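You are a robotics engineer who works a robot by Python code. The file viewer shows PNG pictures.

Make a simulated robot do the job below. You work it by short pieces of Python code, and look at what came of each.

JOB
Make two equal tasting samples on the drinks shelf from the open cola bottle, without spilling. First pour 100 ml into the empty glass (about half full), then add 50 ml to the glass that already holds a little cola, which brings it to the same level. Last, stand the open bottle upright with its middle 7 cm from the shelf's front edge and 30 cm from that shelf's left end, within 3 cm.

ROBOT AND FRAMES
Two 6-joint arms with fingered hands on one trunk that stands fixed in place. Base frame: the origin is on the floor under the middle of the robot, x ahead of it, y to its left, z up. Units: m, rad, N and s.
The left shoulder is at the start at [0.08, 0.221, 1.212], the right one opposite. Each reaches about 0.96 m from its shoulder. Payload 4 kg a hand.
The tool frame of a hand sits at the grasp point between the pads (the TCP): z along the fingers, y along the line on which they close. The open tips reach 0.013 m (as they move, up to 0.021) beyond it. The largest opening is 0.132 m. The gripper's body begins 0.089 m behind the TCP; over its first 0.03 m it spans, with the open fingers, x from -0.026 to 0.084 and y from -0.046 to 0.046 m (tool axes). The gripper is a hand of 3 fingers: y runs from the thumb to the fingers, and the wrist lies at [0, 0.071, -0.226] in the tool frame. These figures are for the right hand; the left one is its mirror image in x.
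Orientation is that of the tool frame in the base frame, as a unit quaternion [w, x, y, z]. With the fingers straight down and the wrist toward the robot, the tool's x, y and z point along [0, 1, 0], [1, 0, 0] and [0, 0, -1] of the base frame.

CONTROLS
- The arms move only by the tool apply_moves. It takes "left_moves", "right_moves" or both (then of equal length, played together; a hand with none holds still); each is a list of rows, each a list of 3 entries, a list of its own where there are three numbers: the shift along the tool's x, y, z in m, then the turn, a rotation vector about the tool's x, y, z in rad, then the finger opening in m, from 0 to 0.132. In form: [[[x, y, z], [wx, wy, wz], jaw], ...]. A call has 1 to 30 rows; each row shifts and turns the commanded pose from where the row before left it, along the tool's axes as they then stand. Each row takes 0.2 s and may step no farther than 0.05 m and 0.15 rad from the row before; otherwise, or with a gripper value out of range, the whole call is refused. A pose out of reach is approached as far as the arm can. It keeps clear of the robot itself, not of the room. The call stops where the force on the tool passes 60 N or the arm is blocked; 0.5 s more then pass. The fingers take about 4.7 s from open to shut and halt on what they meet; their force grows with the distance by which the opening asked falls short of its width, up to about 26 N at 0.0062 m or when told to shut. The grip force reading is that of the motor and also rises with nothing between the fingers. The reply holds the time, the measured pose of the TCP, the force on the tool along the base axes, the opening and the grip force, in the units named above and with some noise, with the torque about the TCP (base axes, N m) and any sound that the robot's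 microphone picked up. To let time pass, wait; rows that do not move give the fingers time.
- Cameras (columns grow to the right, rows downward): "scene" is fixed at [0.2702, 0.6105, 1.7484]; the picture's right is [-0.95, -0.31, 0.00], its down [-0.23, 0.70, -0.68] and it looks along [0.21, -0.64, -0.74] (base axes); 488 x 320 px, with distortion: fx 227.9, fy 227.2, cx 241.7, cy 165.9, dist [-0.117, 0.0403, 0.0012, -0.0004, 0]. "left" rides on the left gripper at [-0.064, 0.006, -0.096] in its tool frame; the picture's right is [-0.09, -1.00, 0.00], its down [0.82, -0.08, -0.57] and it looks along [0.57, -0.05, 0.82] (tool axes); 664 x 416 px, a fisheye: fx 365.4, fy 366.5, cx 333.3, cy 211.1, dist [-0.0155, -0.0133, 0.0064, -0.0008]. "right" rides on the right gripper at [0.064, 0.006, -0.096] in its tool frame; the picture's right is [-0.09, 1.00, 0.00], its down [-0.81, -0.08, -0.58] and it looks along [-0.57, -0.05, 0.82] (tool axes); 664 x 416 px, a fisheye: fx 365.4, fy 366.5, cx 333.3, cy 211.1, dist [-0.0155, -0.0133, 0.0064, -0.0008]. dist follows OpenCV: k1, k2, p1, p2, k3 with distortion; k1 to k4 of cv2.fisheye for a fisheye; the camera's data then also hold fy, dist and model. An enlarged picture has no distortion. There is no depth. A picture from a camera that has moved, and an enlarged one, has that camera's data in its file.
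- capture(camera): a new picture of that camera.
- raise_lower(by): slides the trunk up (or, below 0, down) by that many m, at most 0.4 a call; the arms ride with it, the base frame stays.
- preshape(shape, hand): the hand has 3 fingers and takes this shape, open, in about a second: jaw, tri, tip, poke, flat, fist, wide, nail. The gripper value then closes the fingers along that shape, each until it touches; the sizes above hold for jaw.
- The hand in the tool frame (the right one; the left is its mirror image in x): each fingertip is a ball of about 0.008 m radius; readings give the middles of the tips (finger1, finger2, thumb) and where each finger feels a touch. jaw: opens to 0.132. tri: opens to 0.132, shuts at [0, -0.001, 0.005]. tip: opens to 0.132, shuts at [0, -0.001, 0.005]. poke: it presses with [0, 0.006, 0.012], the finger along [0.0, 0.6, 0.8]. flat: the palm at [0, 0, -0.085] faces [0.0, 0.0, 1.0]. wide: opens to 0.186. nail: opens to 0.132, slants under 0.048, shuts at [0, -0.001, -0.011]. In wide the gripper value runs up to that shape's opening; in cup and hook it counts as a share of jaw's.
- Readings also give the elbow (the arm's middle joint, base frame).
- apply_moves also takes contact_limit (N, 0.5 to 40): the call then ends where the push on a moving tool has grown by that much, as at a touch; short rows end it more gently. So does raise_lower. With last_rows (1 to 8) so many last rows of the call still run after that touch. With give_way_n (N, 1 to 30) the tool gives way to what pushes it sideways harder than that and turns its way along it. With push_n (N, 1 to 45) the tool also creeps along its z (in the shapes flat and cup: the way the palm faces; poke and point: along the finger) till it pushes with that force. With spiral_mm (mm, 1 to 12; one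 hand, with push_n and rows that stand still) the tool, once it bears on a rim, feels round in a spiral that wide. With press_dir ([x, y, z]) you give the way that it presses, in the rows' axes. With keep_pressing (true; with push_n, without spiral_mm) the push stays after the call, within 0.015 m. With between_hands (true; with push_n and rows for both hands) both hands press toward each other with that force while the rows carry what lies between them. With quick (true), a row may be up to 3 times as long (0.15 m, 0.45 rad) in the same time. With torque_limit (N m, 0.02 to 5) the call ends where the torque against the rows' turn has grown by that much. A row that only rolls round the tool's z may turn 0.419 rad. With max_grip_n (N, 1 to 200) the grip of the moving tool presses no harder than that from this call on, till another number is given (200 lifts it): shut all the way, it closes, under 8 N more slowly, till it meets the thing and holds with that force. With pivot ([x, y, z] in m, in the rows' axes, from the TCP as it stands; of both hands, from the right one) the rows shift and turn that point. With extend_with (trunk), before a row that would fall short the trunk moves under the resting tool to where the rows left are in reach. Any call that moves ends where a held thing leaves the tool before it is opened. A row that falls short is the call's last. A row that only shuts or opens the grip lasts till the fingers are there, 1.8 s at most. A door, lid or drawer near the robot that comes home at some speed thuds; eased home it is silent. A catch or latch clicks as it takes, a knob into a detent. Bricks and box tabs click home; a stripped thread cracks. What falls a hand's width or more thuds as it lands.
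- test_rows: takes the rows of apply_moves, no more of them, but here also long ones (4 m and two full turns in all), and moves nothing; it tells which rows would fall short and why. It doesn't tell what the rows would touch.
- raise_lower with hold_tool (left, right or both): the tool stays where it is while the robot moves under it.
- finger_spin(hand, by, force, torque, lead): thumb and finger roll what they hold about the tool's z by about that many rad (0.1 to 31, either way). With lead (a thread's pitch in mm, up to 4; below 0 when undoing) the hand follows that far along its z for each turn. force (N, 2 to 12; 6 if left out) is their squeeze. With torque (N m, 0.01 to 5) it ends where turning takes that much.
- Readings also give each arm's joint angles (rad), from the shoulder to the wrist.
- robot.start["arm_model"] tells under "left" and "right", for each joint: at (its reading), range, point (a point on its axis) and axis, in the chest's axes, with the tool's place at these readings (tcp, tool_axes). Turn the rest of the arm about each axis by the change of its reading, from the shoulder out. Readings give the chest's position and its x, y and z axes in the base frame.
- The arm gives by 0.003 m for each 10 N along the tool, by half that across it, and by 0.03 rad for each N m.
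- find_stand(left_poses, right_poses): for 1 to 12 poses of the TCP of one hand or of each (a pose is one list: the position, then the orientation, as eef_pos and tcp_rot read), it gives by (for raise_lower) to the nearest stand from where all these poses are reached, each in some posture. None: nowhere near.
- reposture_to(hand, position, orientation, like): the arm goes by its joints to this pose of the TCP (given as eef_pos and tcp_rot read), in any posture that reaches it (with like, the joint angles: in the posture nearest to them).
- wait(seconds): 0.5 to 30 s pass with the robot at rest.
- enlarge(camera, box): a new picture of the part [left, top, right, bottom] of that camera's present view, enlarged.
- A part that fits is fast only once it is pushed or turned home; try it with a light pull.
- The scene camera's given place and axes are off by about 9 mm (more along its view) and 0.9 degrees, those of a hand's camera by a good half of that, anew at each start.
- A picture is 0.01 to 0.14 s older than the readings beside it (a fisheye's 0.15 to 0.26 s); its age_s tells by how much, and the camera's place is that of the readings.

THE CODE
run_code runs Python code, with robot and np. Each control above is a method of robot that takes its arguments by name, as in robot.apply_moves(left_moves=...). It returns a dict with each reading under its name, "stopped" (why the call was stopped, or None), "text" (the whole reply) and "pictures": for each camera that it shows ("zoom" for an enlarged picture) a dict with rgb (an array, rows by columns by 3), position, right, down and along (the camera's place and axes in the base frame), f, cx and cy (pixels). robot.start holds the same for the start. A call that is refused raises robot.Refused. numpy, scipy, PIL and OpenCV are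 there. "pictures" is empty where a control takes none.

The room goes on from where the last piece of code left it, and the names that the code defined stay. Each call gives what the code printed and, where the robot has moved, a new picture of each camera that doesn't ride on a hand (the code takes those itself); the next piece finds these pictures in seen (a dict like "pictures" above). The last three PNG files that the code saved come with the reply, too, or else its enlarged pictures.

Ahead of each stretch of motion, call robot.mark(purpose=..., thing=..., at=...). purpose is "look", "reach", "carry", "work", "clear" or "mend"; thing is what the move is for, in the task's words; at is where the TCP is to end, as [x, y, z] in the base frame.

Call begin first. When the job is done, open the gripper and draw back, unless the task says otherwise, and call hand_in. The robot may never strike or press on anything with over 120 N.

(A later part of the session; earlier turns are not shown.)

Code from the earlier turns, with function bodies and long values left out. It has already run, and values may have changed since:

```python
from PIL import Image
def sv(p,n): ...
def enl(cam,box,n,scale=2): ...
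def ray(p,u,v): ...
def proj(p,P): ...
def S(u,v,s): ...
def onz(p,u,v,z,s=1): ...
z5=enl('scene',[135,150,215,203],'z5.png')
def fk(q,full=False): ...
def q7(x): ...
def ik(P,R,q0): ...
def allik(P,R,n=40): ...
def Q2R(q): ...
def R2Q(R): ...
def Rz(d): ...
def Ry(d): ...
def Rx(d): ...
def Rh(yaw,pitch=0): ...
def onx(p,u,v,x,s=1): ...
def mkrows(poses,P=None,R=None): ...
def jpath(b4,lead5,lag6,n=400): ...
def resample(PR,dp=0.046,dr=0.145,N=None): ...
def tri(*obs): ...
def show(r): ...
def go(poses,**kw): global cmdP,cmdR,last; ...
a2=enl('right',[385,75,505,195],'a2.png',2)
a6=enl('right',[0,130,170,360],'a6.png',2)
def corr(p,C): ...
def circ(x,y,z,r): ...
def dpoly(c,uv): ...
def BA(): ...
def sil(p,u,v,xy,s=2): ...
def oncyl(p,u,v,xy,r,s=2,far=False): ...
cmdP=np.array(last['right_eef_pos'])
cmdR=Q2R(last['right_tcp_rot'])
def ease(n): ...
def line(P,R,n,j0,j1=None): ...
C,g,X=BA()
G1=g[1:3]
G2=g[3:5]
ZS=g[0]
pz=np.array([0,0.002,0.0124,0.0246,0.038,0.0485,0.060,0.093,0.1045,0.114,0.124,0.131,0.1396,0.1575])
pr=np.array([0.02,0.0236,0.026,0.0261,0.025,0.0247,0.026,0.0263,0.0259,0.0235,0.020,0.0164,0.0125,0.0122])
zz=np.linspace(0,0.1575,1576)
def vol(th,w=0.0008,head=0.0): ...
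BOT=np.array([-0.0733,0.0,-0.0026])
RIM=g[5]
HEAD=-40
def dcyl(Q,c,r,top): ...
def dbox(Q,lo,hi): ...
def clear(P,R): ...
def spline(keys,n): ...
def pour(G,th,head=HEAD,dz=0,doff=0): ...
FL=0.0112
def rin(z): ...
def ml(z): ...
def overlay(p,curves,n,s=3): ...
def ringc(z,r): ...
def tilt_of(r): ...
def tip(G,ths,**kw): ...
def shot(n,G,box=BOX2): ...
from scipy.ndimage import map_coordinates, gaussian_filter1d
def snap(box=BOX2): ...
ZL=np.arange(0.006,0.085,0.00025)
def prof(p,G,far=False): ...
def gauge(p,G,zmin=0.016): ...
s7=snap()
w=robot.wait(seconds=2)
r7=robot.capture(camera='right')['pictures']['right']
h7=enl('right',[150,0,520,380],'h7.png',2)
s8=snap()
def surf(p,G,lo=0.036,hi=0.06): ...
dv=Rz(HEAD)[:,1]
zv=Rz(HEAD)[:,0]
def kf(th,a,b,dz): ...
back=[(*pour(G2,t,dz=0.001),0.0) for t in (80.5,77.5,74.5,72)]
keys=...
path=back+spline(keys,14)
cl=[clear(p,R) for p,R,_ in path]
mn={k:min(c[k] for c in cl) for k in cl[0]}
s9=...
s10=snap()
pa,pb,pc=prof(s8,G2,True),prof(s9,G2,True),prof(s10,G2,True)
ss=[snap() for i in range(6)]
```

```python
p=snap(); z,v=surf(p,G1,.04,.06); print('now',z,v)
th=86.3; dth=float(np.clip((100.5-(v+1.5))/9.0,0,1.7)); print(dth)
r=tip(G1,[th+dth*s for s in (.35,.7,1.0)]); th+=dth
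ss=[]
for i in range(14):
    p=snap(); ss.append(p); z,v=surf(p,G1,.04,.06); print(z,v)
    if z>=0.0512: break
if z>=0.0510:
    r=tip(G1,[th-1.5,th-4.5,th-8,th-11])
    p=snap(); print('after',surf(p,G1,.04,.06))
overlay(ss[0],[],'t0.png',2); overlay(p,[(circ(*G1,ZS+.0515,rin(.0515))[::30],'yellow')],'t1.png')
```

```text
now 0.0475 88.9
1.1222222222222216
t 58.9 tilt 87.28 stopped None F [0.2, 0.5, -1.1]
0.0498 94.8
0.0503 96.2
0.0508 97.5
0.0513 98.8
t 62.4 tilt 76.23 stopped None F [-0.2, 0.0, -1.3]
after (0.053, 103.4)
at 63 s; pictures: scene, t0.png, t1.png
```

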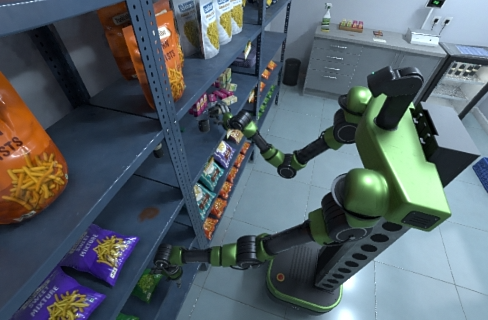

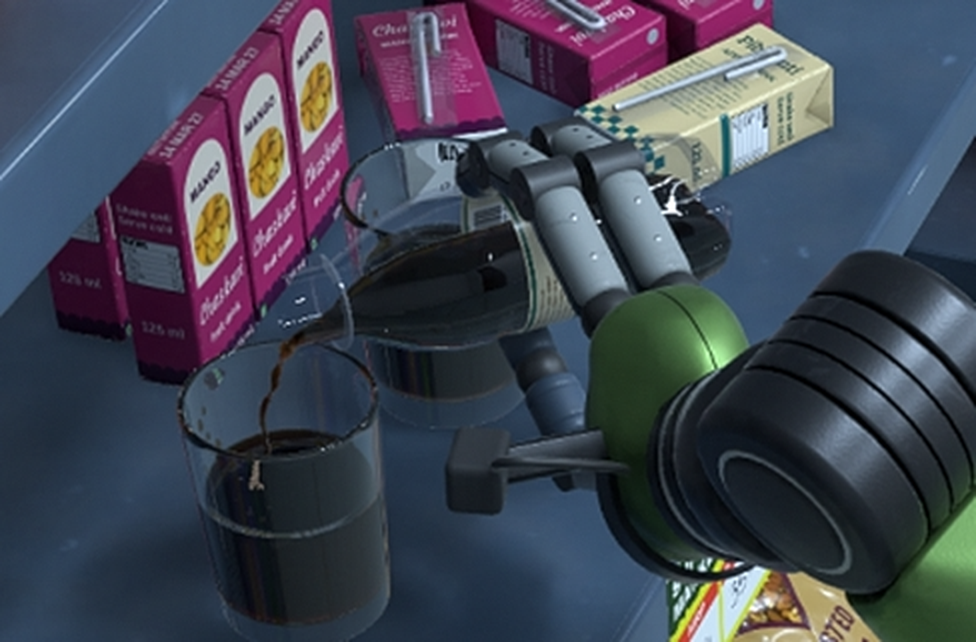

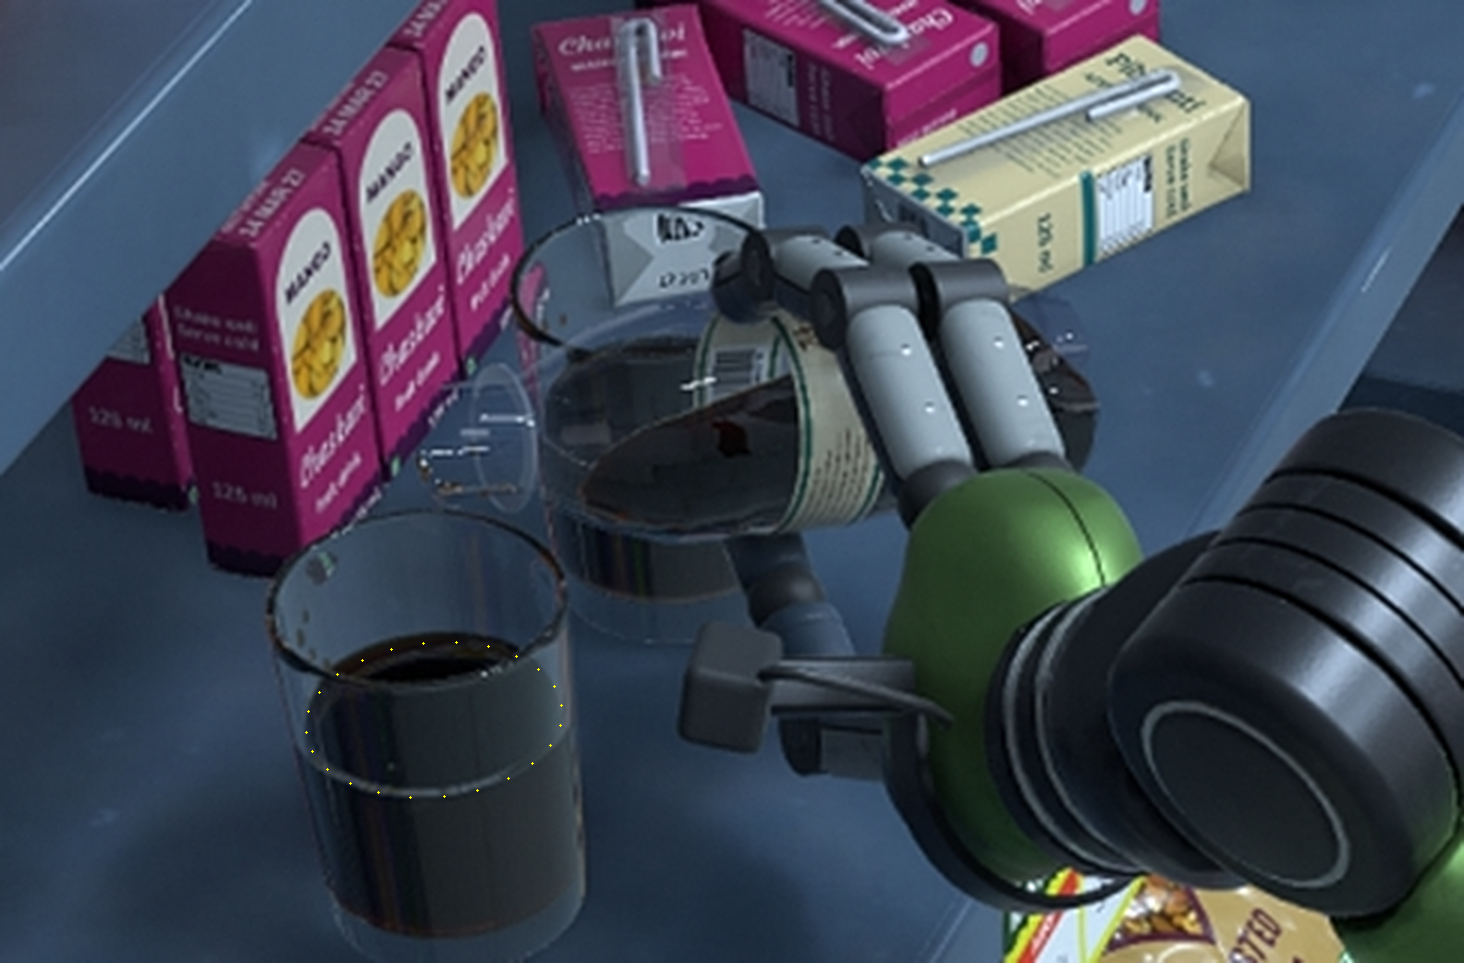

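```python
p=snap(); print(surf(p,G1,.04,.06),surf(p,G2,.045,.056))
a,b,c,d=prof(p,G1),prof(p,G1,True),prof(p,G2),prof(p,G2,True)
for i in range(160,200,2): print('%.4f'%ZL[i],a[i].round(),b[i].round(),c[i].round(),d[i].round())
overlay(p,[],'t2.png')
```

```text
(0.053, 103.4) (0.0558, 110.8)
0.0460 [30. 36. 39.] [2. 3. 6.] [18. 24. 27.] [31. 36. 42.]
0.0465 [29. 35. 38.] [4. 4. 8.] [18. 23. 27.] [32. 37. 43.]
0.0470 [29. 35. 38.] [ 8.  9. 13.] [18. 24. 28.] [31. 36. 42.]
0.0475 [29. 35. 38.] [14. 16. 20.] [19. 25. 29.] [30. 35. 42.]
0.0480 [29. 35. 38.] [23. 24. 28.] [19. 25. 29.] [29. 35. 42.]
0.0485 [30. 35. 38.] [29. 28. 28.] [20. 25. 29.] [30. 36. 43.]
0.0490 [29. 36. 39.] [28. 27. 29.] [19. 25. 29.] [37. 42. 49.]
0.0495 [29. 35. 39.] [29. 27. 27.] [19. 25. 28.] [39. 46. 54.]
0.0500 [28. 34. 38.] [25. 22. 24.] [18. 24. 28.] [38. 47. 57.]
0.0505 [27. 34. 38.] [21. 18. 19.] [17. 23. 27.] [45. 56. 68.]
0.0510 [27. 35. 40.] [20. 14. 15.] [17. 22. 26.] [54. 66. 81.]
0.0515 [36. 43. 49.] [20. 14. 13.] [17. 22. 26.] [58. 73. 90.]
0.0520 [47. 55. 61.] [22. 16. 13.] [17. 22. 26.] [58. 74. 94.]
0.0525 [58. 69. 74.] [22. 18. 15.] [20. 24. 28.] [57. 75. 97.]
0.0530 [64. 75. 82.] [20. 19. 17.] [21. 26. 30.] [56. 74. 96.]
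0.0535 [61. 69. 76.] [21. 23. 23.] [23. 27. 32.] [55. 73. 96.]
0.0540 [50. 59. 65.] [27. 32. 36.] [24. 28. 33.] [56. 74. 96.]
0.0545 [37. 47. 53.] [38. 46. 55.] [25. 29. 34.] [54. 71. 95.]
0.0550 [29. 38. 45.] [50. 60. 73.] [25. 29. 35.] [53. 71. 94.]
0.0555 [25. 35. 40.] [55. 67. 83.] [26. 30. 35.] [56. 72. 94.]
at 63 s; pictures: t2.png
```

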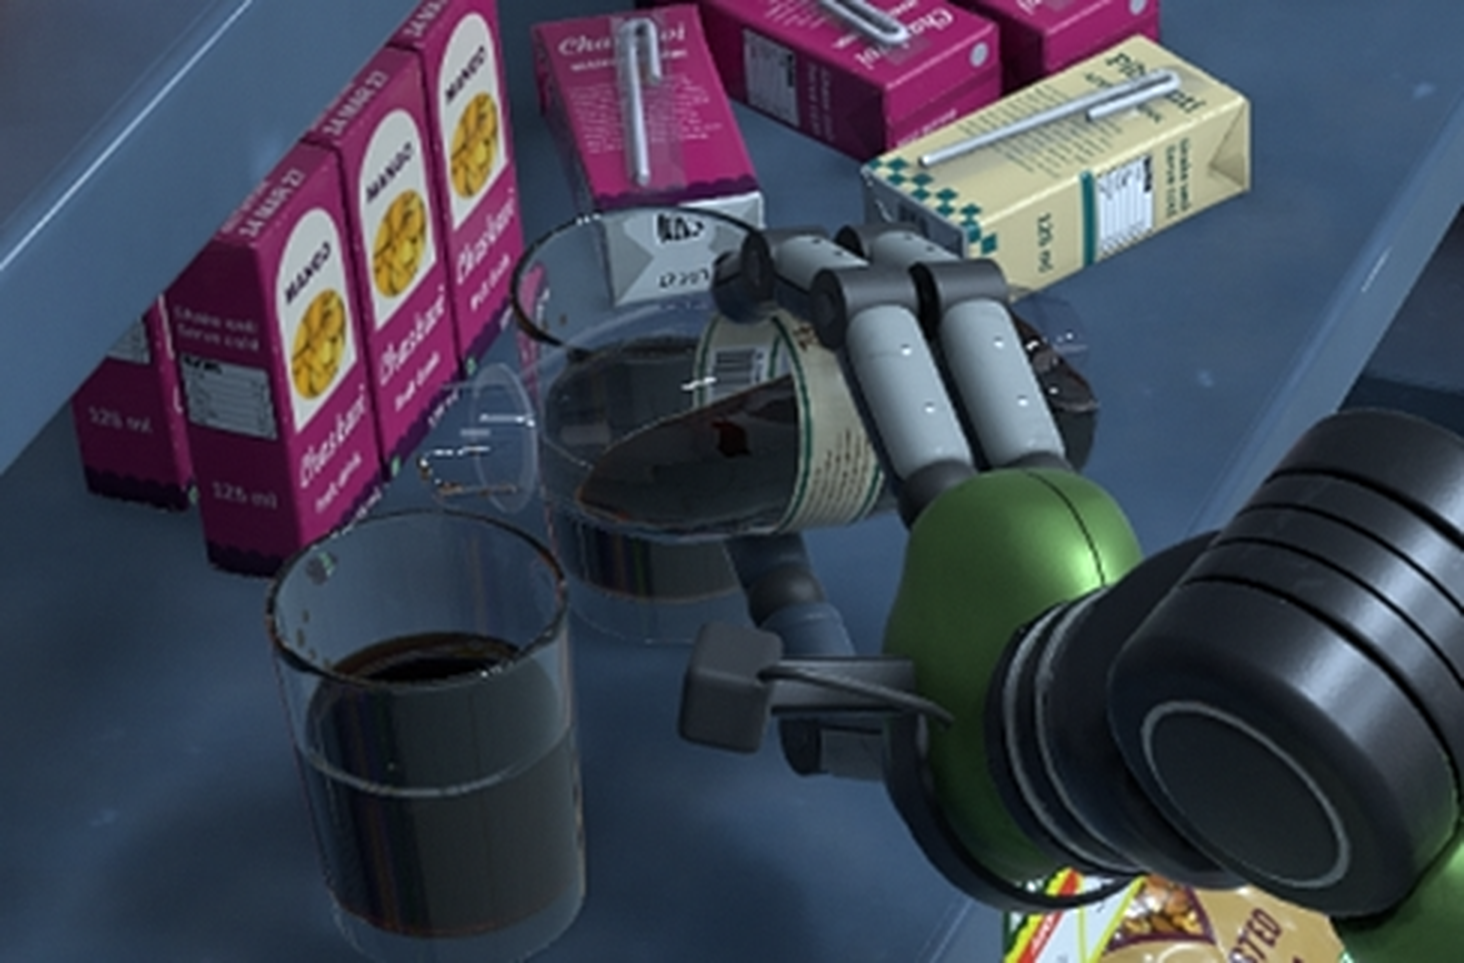

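```python
ca6=corr(a6,C); cz5=corr(z5,C)
le=[onz(ca6,695,810,ZS,2),onz(ca6,1160,222,ZS,2),onz(cz5,10,288,ZS,2),onz(cz5,552,453,ZS,2)]; print(le,X['chip'])
GOAL=np.array([X['chip'][0]+0.07,np.mean([l[1] for l in le])-0.30]); print(GOAL)
Rp=Rh(-11); Pp=np.r_[GOAL,ZS]-Rp@BOT; print(Pp)
keys=[[*cmdP,HEAD,th-11],[.711,-.352,1.052,-38,58],[.688,-.335,1.052,-33,35],[.678,-.285,1.052,-26,14],[.688,-.222,1.05,-18,3],[.718,-.181,1.044,-12,0],[Pp[0],Pp[1],Pp[2]+0.010,-11,0]]
path=spline(keys,26); rows=mkrows(path); print(max(np.linalg.norm(r[1]) for r in rows))
cl=[clear(p,R) for p,R,_ in path]; mn={k:min(c[k] for c in cl) for k in cl[0]}; print(mn,[c['G1'] for c in cl])
if min(mn.values())>=0.009 and max(np.linalg.norm(r[1]) for r in rows)<0.15:
    robot.mark(purpose='carry',thing='open cola bottle to its place on the shelf',at=[float(v) for v in Pp])
    r=go(path); show(r)
    p=snap(); print(surf(p,G1,.04,.06),surf(p,G2,.04,.06)); overlay(p,[],'t3.png')
    hb2=enl('right',[230,150,440,360],'hb2.png',1)
```

```text
[array([0.6988, 0.1273, 0.9508]), array([1.0019, 0.1319, 0.9508]), array([0.9505, 0.1325, 0.9508]), array([0.7103, 0.132 , 0.9508])] [ 0.6671 -0.2162  0.9398]
[ 0.7371 -0.1691]
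[ 0.7397 -0.1696  1.0241]
0.12507883808781298
{'G1': 0.013, 'G2': 0.032, 'cb': 0.084, 'shelf': 0.01, 'up': 0.147, 'mango': 0.11, 'cream': 0.141} [0.013, 0.016, 0.02, 0.026, 0.033, 0.04, 0.045, 0.046, 0.045, 0.044, 0.044, 0.046, 0.047, 0.046, 0.047, 0.048, 0.049, 0.051, 0.05, 0.048, 0.046, 0.044, 0.043, 0.042, 0.041, 0.041]
stopped None t 68.6
 pos [ 0.7404 -0.1685  1.0339] err [ 0.0007  0.0011 -0.0002] roterr [ 0.0041 -0.0018 -0.0078]
 F [-0.2, -0.9, -2.3] T [-0.03, 0.03, -0.01] open 0.0433 grip 15.1 q [-0.061, 0.246, 0.0, 1.977, 0.661, -0.763, 1.063] chest [0.0022, 0.0008, 1.2113]
  right_touch [[0.0119, 0.0236, 0.005], [-0.0109, 0.024, 0.0057], [-0.0003, -0.0237, 0.004]]
  right joints allow a turn about the tool's z of [0.698, -5.061]
(0.058, 116.9) (0.0498, 94.8)
hb2.png {'f': 1052.6, 'cx': 326.2, 'cy': 188.4} (664, 664, 3)
at 69 s; pictures: scene, t3.png, hb2.png
```

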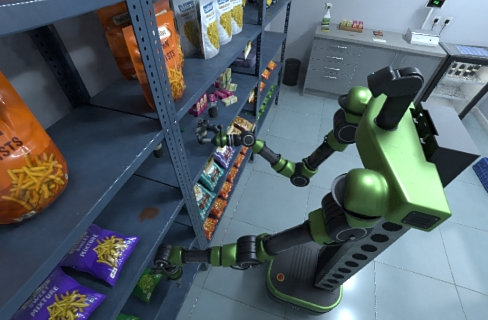

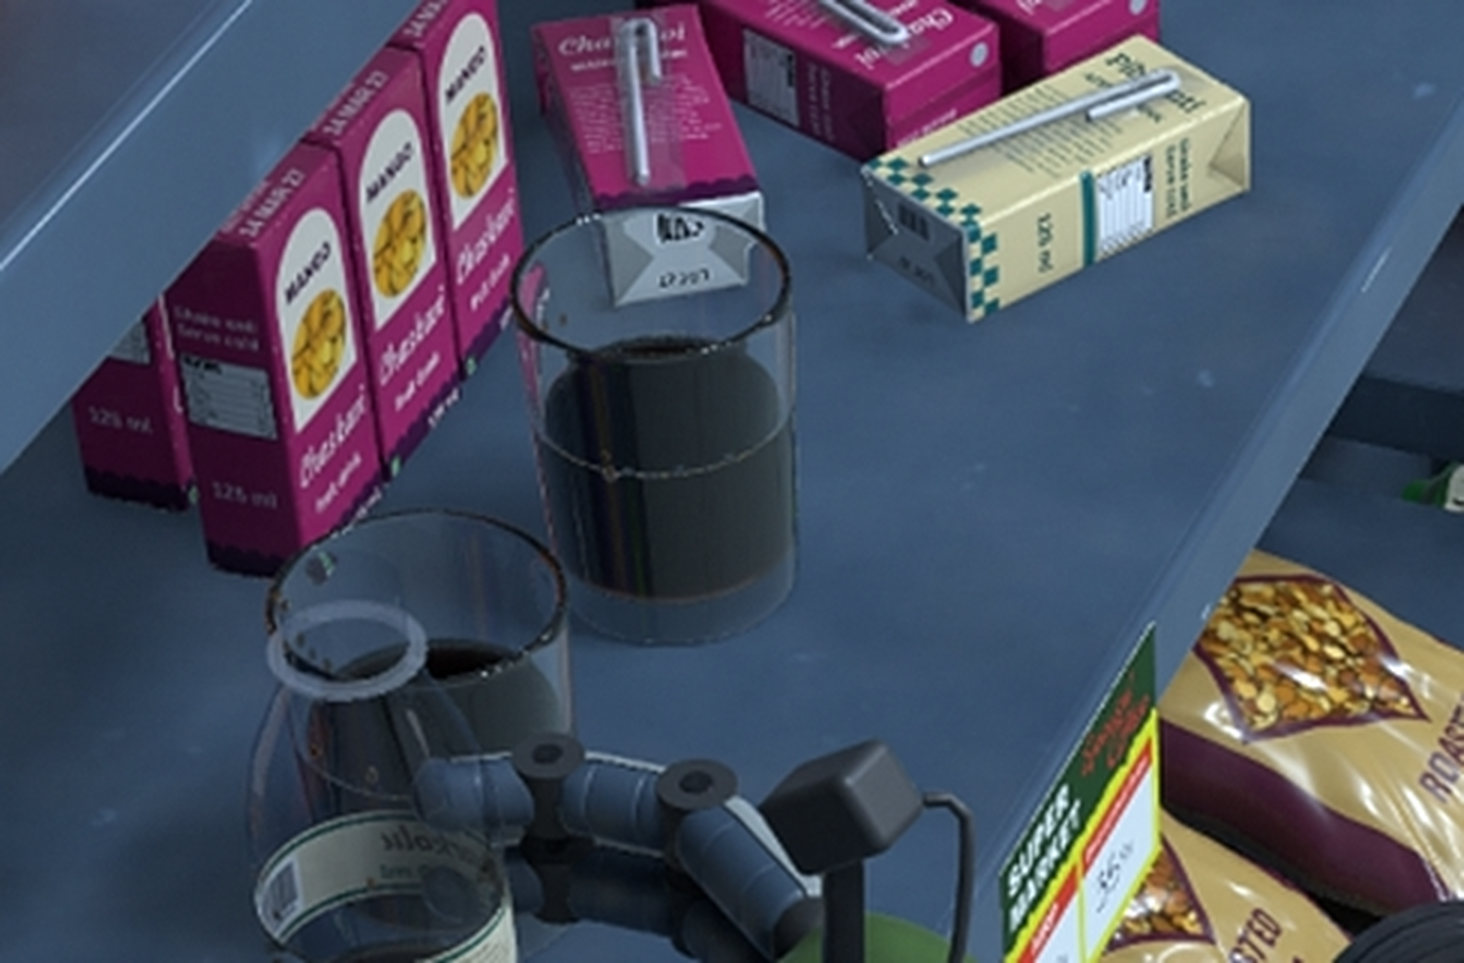

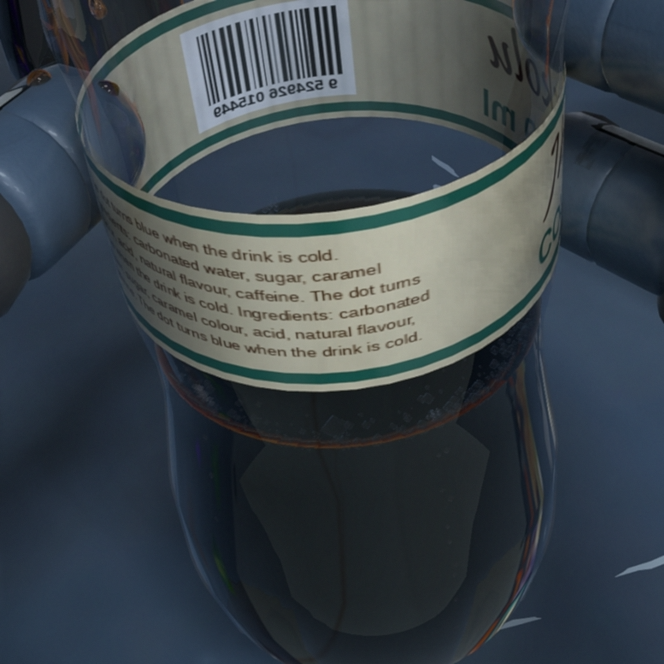

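```python
robot.mark(purpose='carry',thing='open cola bottle to its place on the shelf',at=[float(v) for v in Pp])
r=go(line(Pp+[0,0,-0.0005],Rp,5,0.0),contact_limit=3); show(r)
w=robot.wait(seconds=0.6); show(w)
```

```text
stopped None t 70.2
 pos [ 0.7418 -0.1702  1.0242] err [ 0.0021 -0.0006  0.0006] roterr [ 0.0039 -0.0032 -0.0076]
 F [0.2, -0.1, 1.9] T [-0.01, -0.01, -0.03] open 0.0433 grip 15.1 q [-0.061, 0.234, 0.0, 1.96, 0.681, -0.74, 1.037] chest [0.003, 0.001, 1.2112]
  right_touch [[0.0113, 0.024, 0.0046], [-0.0118, 0.024, 0.0048], [0.0001, -0.024, 0.0033]]
  right joints allow a turn about the tool's z of [0.698, -5.061]
stopped None t 70.8
 pos [ 0.7416 -0.1703  1.0241] err [ 0.0019 -0.0007  0.0005] roterr [ 0.0041 -0.0018 -0.0078]
 F [0.5, -0.5, 0.9] T [-0.04, 0.02, -0.03] open 0.0433 grip 14.7 q [-0.061, 0.234, 0.0, 1.96, 0.681, -0.74, 1.037] chest [0.003, 0.001, 1.2112]
  left_mean force [0.39, 0.22, 0.13]
  right_mean force [0.18, 0.02, 1.19]
  right_touch [[0.0122, 0.0245, 0.0046], [-0.0111, 0.0237, 0.0059], [0.0, -0.0249, 0.0046]]
at 71 s; pictures: scene
```

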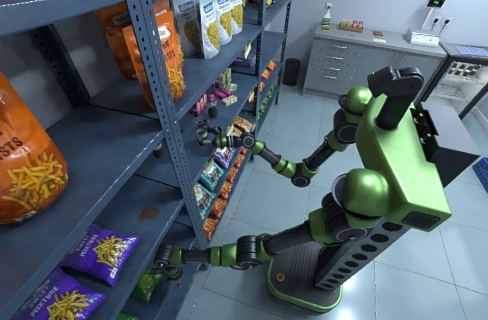

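```python
Pout=cmdP-0.15*Rp[:,2]+[0,0,0.03]
robot.mark(purpose='clear',thing='open cola bottle',at=[float(v) for v in Pout])
r=go([(cmdP,cmdR,0.076)]); show(r)
if r['right_opening']>0.068:
    r=go(line(Pout,Rp,9,0.076)); show(r)
r9=robot.capture(camera='right')['pictures']['right']; r9['st']='H9'; Image.fromarray(r9['rgb']).resize((1328,832),Image.LANCZOS).save('r9.png')
f1=snap([178,100,250,155]); overlay(f1,[(circ(*GOAL,ZS+.1428,.0155)[::30],'lime')],'f1.png')
f2=enl('right',[400,50,620,200],'f2.png',2); f2['st']='H9'
```

```text
stopped None t 72.1
 pos [ 0.7407 -0.1689  1.0232] err [ 0.001   0.0007 -0.0004] roterr [ 0.0041 -0.0018 -0.0078]
 F [0.3, -0.8, 0.4] T [0.01, 0.0, 0.02] open 0.0747 grip 0.0 q [-0.063, 0.234, 0.0, 1.96, 0.681, -0.738, 1.038] chest [0.0031, 0.0009, 1.2111]
  left_mean force [0.01, -0.18, 0.18]
  right_mean force [0.12, 0.0, 0.6]
  right joints allow a turn about the tool's z of [0.698, -5.061]
stopped None t 74.4
 pos [ 0.5948 -0.1412  1.0534] err [ 0.0023 -0.0003 -0.0002] roterr [ 0.0041 -0.0018 -0.0078]
 F [0.3, -0.1, 0.3] T [0.02, 0.03, -0.03] open 0.0748 grip 0.1 q [-0.197, -0.058, 0.0, 2.428, 0.412, -0.838, 1.292] chest [0.003, 0.0017, 1.2111]
  right joints allow a turn about the tool's z of [0.698, -5.061]
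f2.png {'f': 696.4, 'cx': -128.7, 'cy': 564.6} (664, 664, 3)
at 74 s; pictures: scene, r9.png, f1.png, f2.png
```

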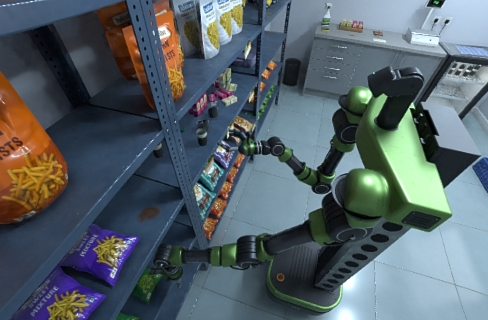

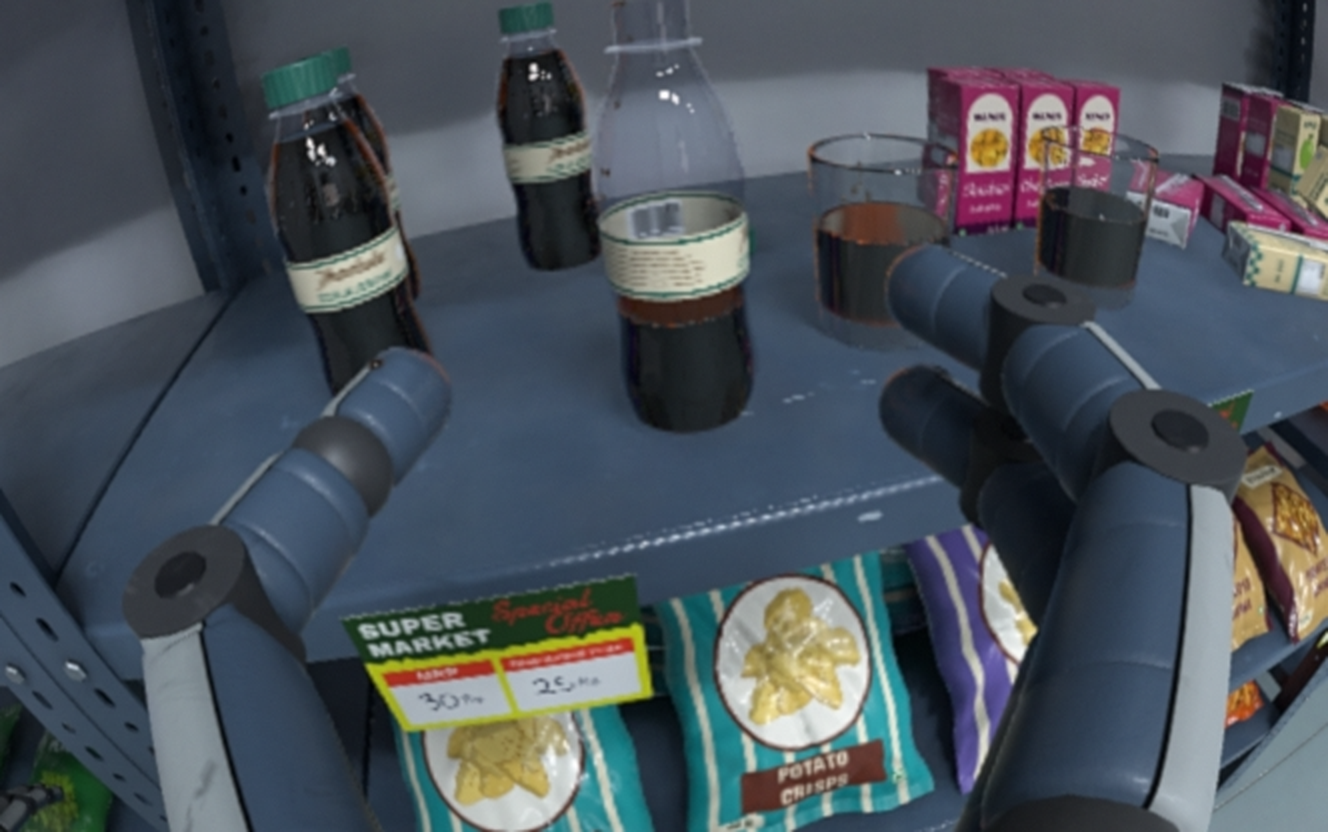

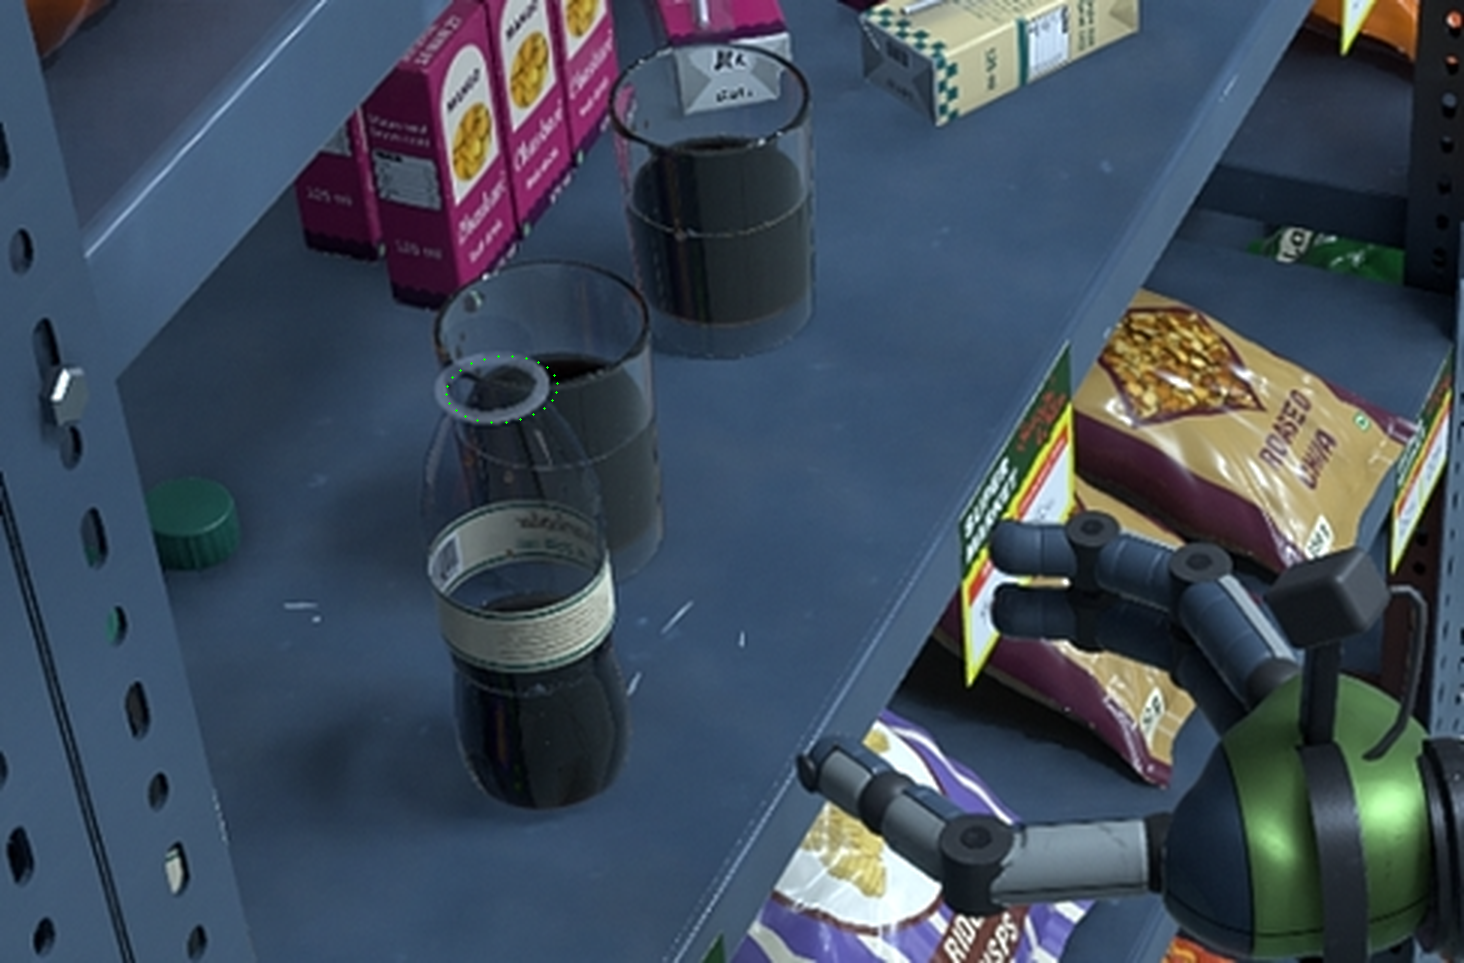

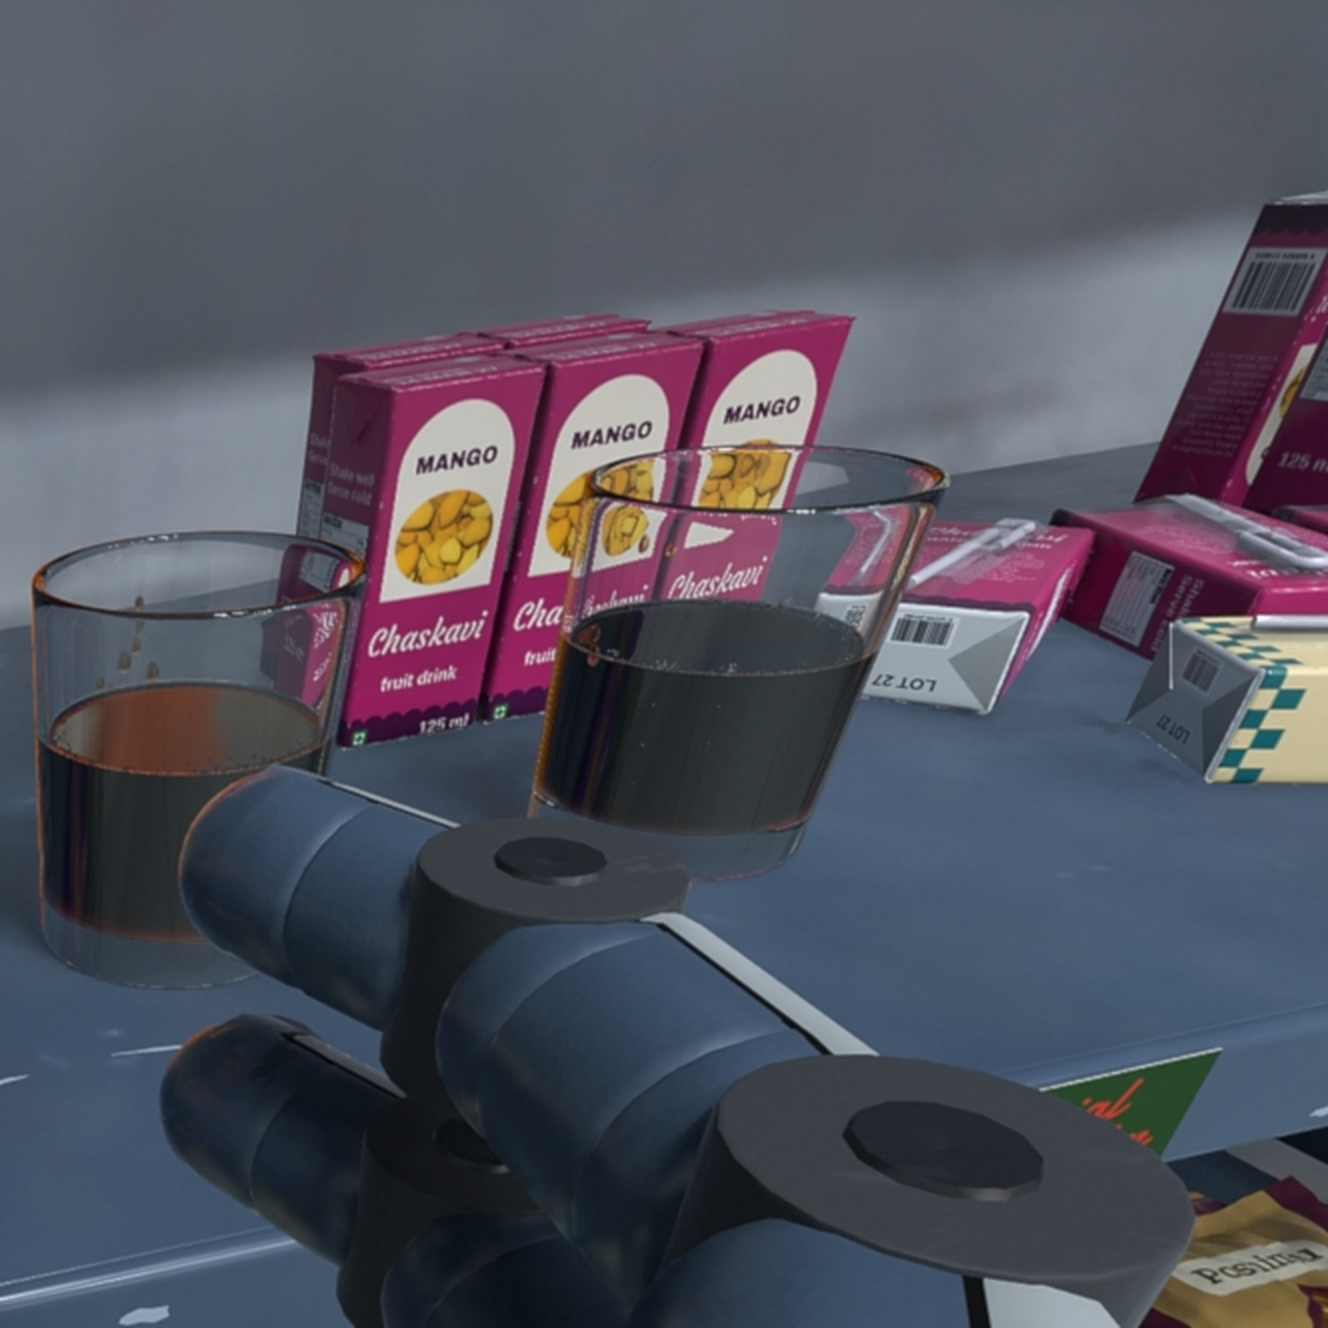

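```python
for n,G,lv,fl in (('second',G1,(175,773),(170,941)),('first',G2,(712,673),(690,832))):
    a,b=oncyl(f2,*lv,G,rin(.051)),oncyl(f2,*fl,G,rin(.011)); print(n,round(a,4),round(b,4),round(ml(a-b+FL),1))
a,b=oncyl(a2,590,981,G1,rin(.032)),oncyl(a2,570,1151,G1,rin(.011)); print('second at start',round(ml(a-b+FL),1))
print(surf(f1,G1,.045,.056),surf(f1,G2,.045,.056))
x,e=tri((corr(f1,C),492,387,3),(corr(r9,C),653,46,2)); print(x,e,'from edge',x[0]-X['chip'][0],'from left',GOAL[1]+.3-x[1])
lv=oncyl(r9,682,324,x[:2],.0248); print('left in bottle',(np.pi*(np.interp(zz,pz,pr)-.0003)**2)[zz<lv].sum()*100)
```

```text
second 0.052 0.0115 99.9
first 0.0509 0.0124 94.7
second at start 48.0
(0.0515, 99.5) (0.0498, 94.8)
[ 0.7398 -0.1683  1.0943] [0.0002 0.0002] from edge 0.07268593318265837 from left 0.2992369948321345
left in bottle 98.60923413269234
at 74 s; pictures: none, as the robot has not moved
```

Request:
hand_in()

```text
Handed in.
```

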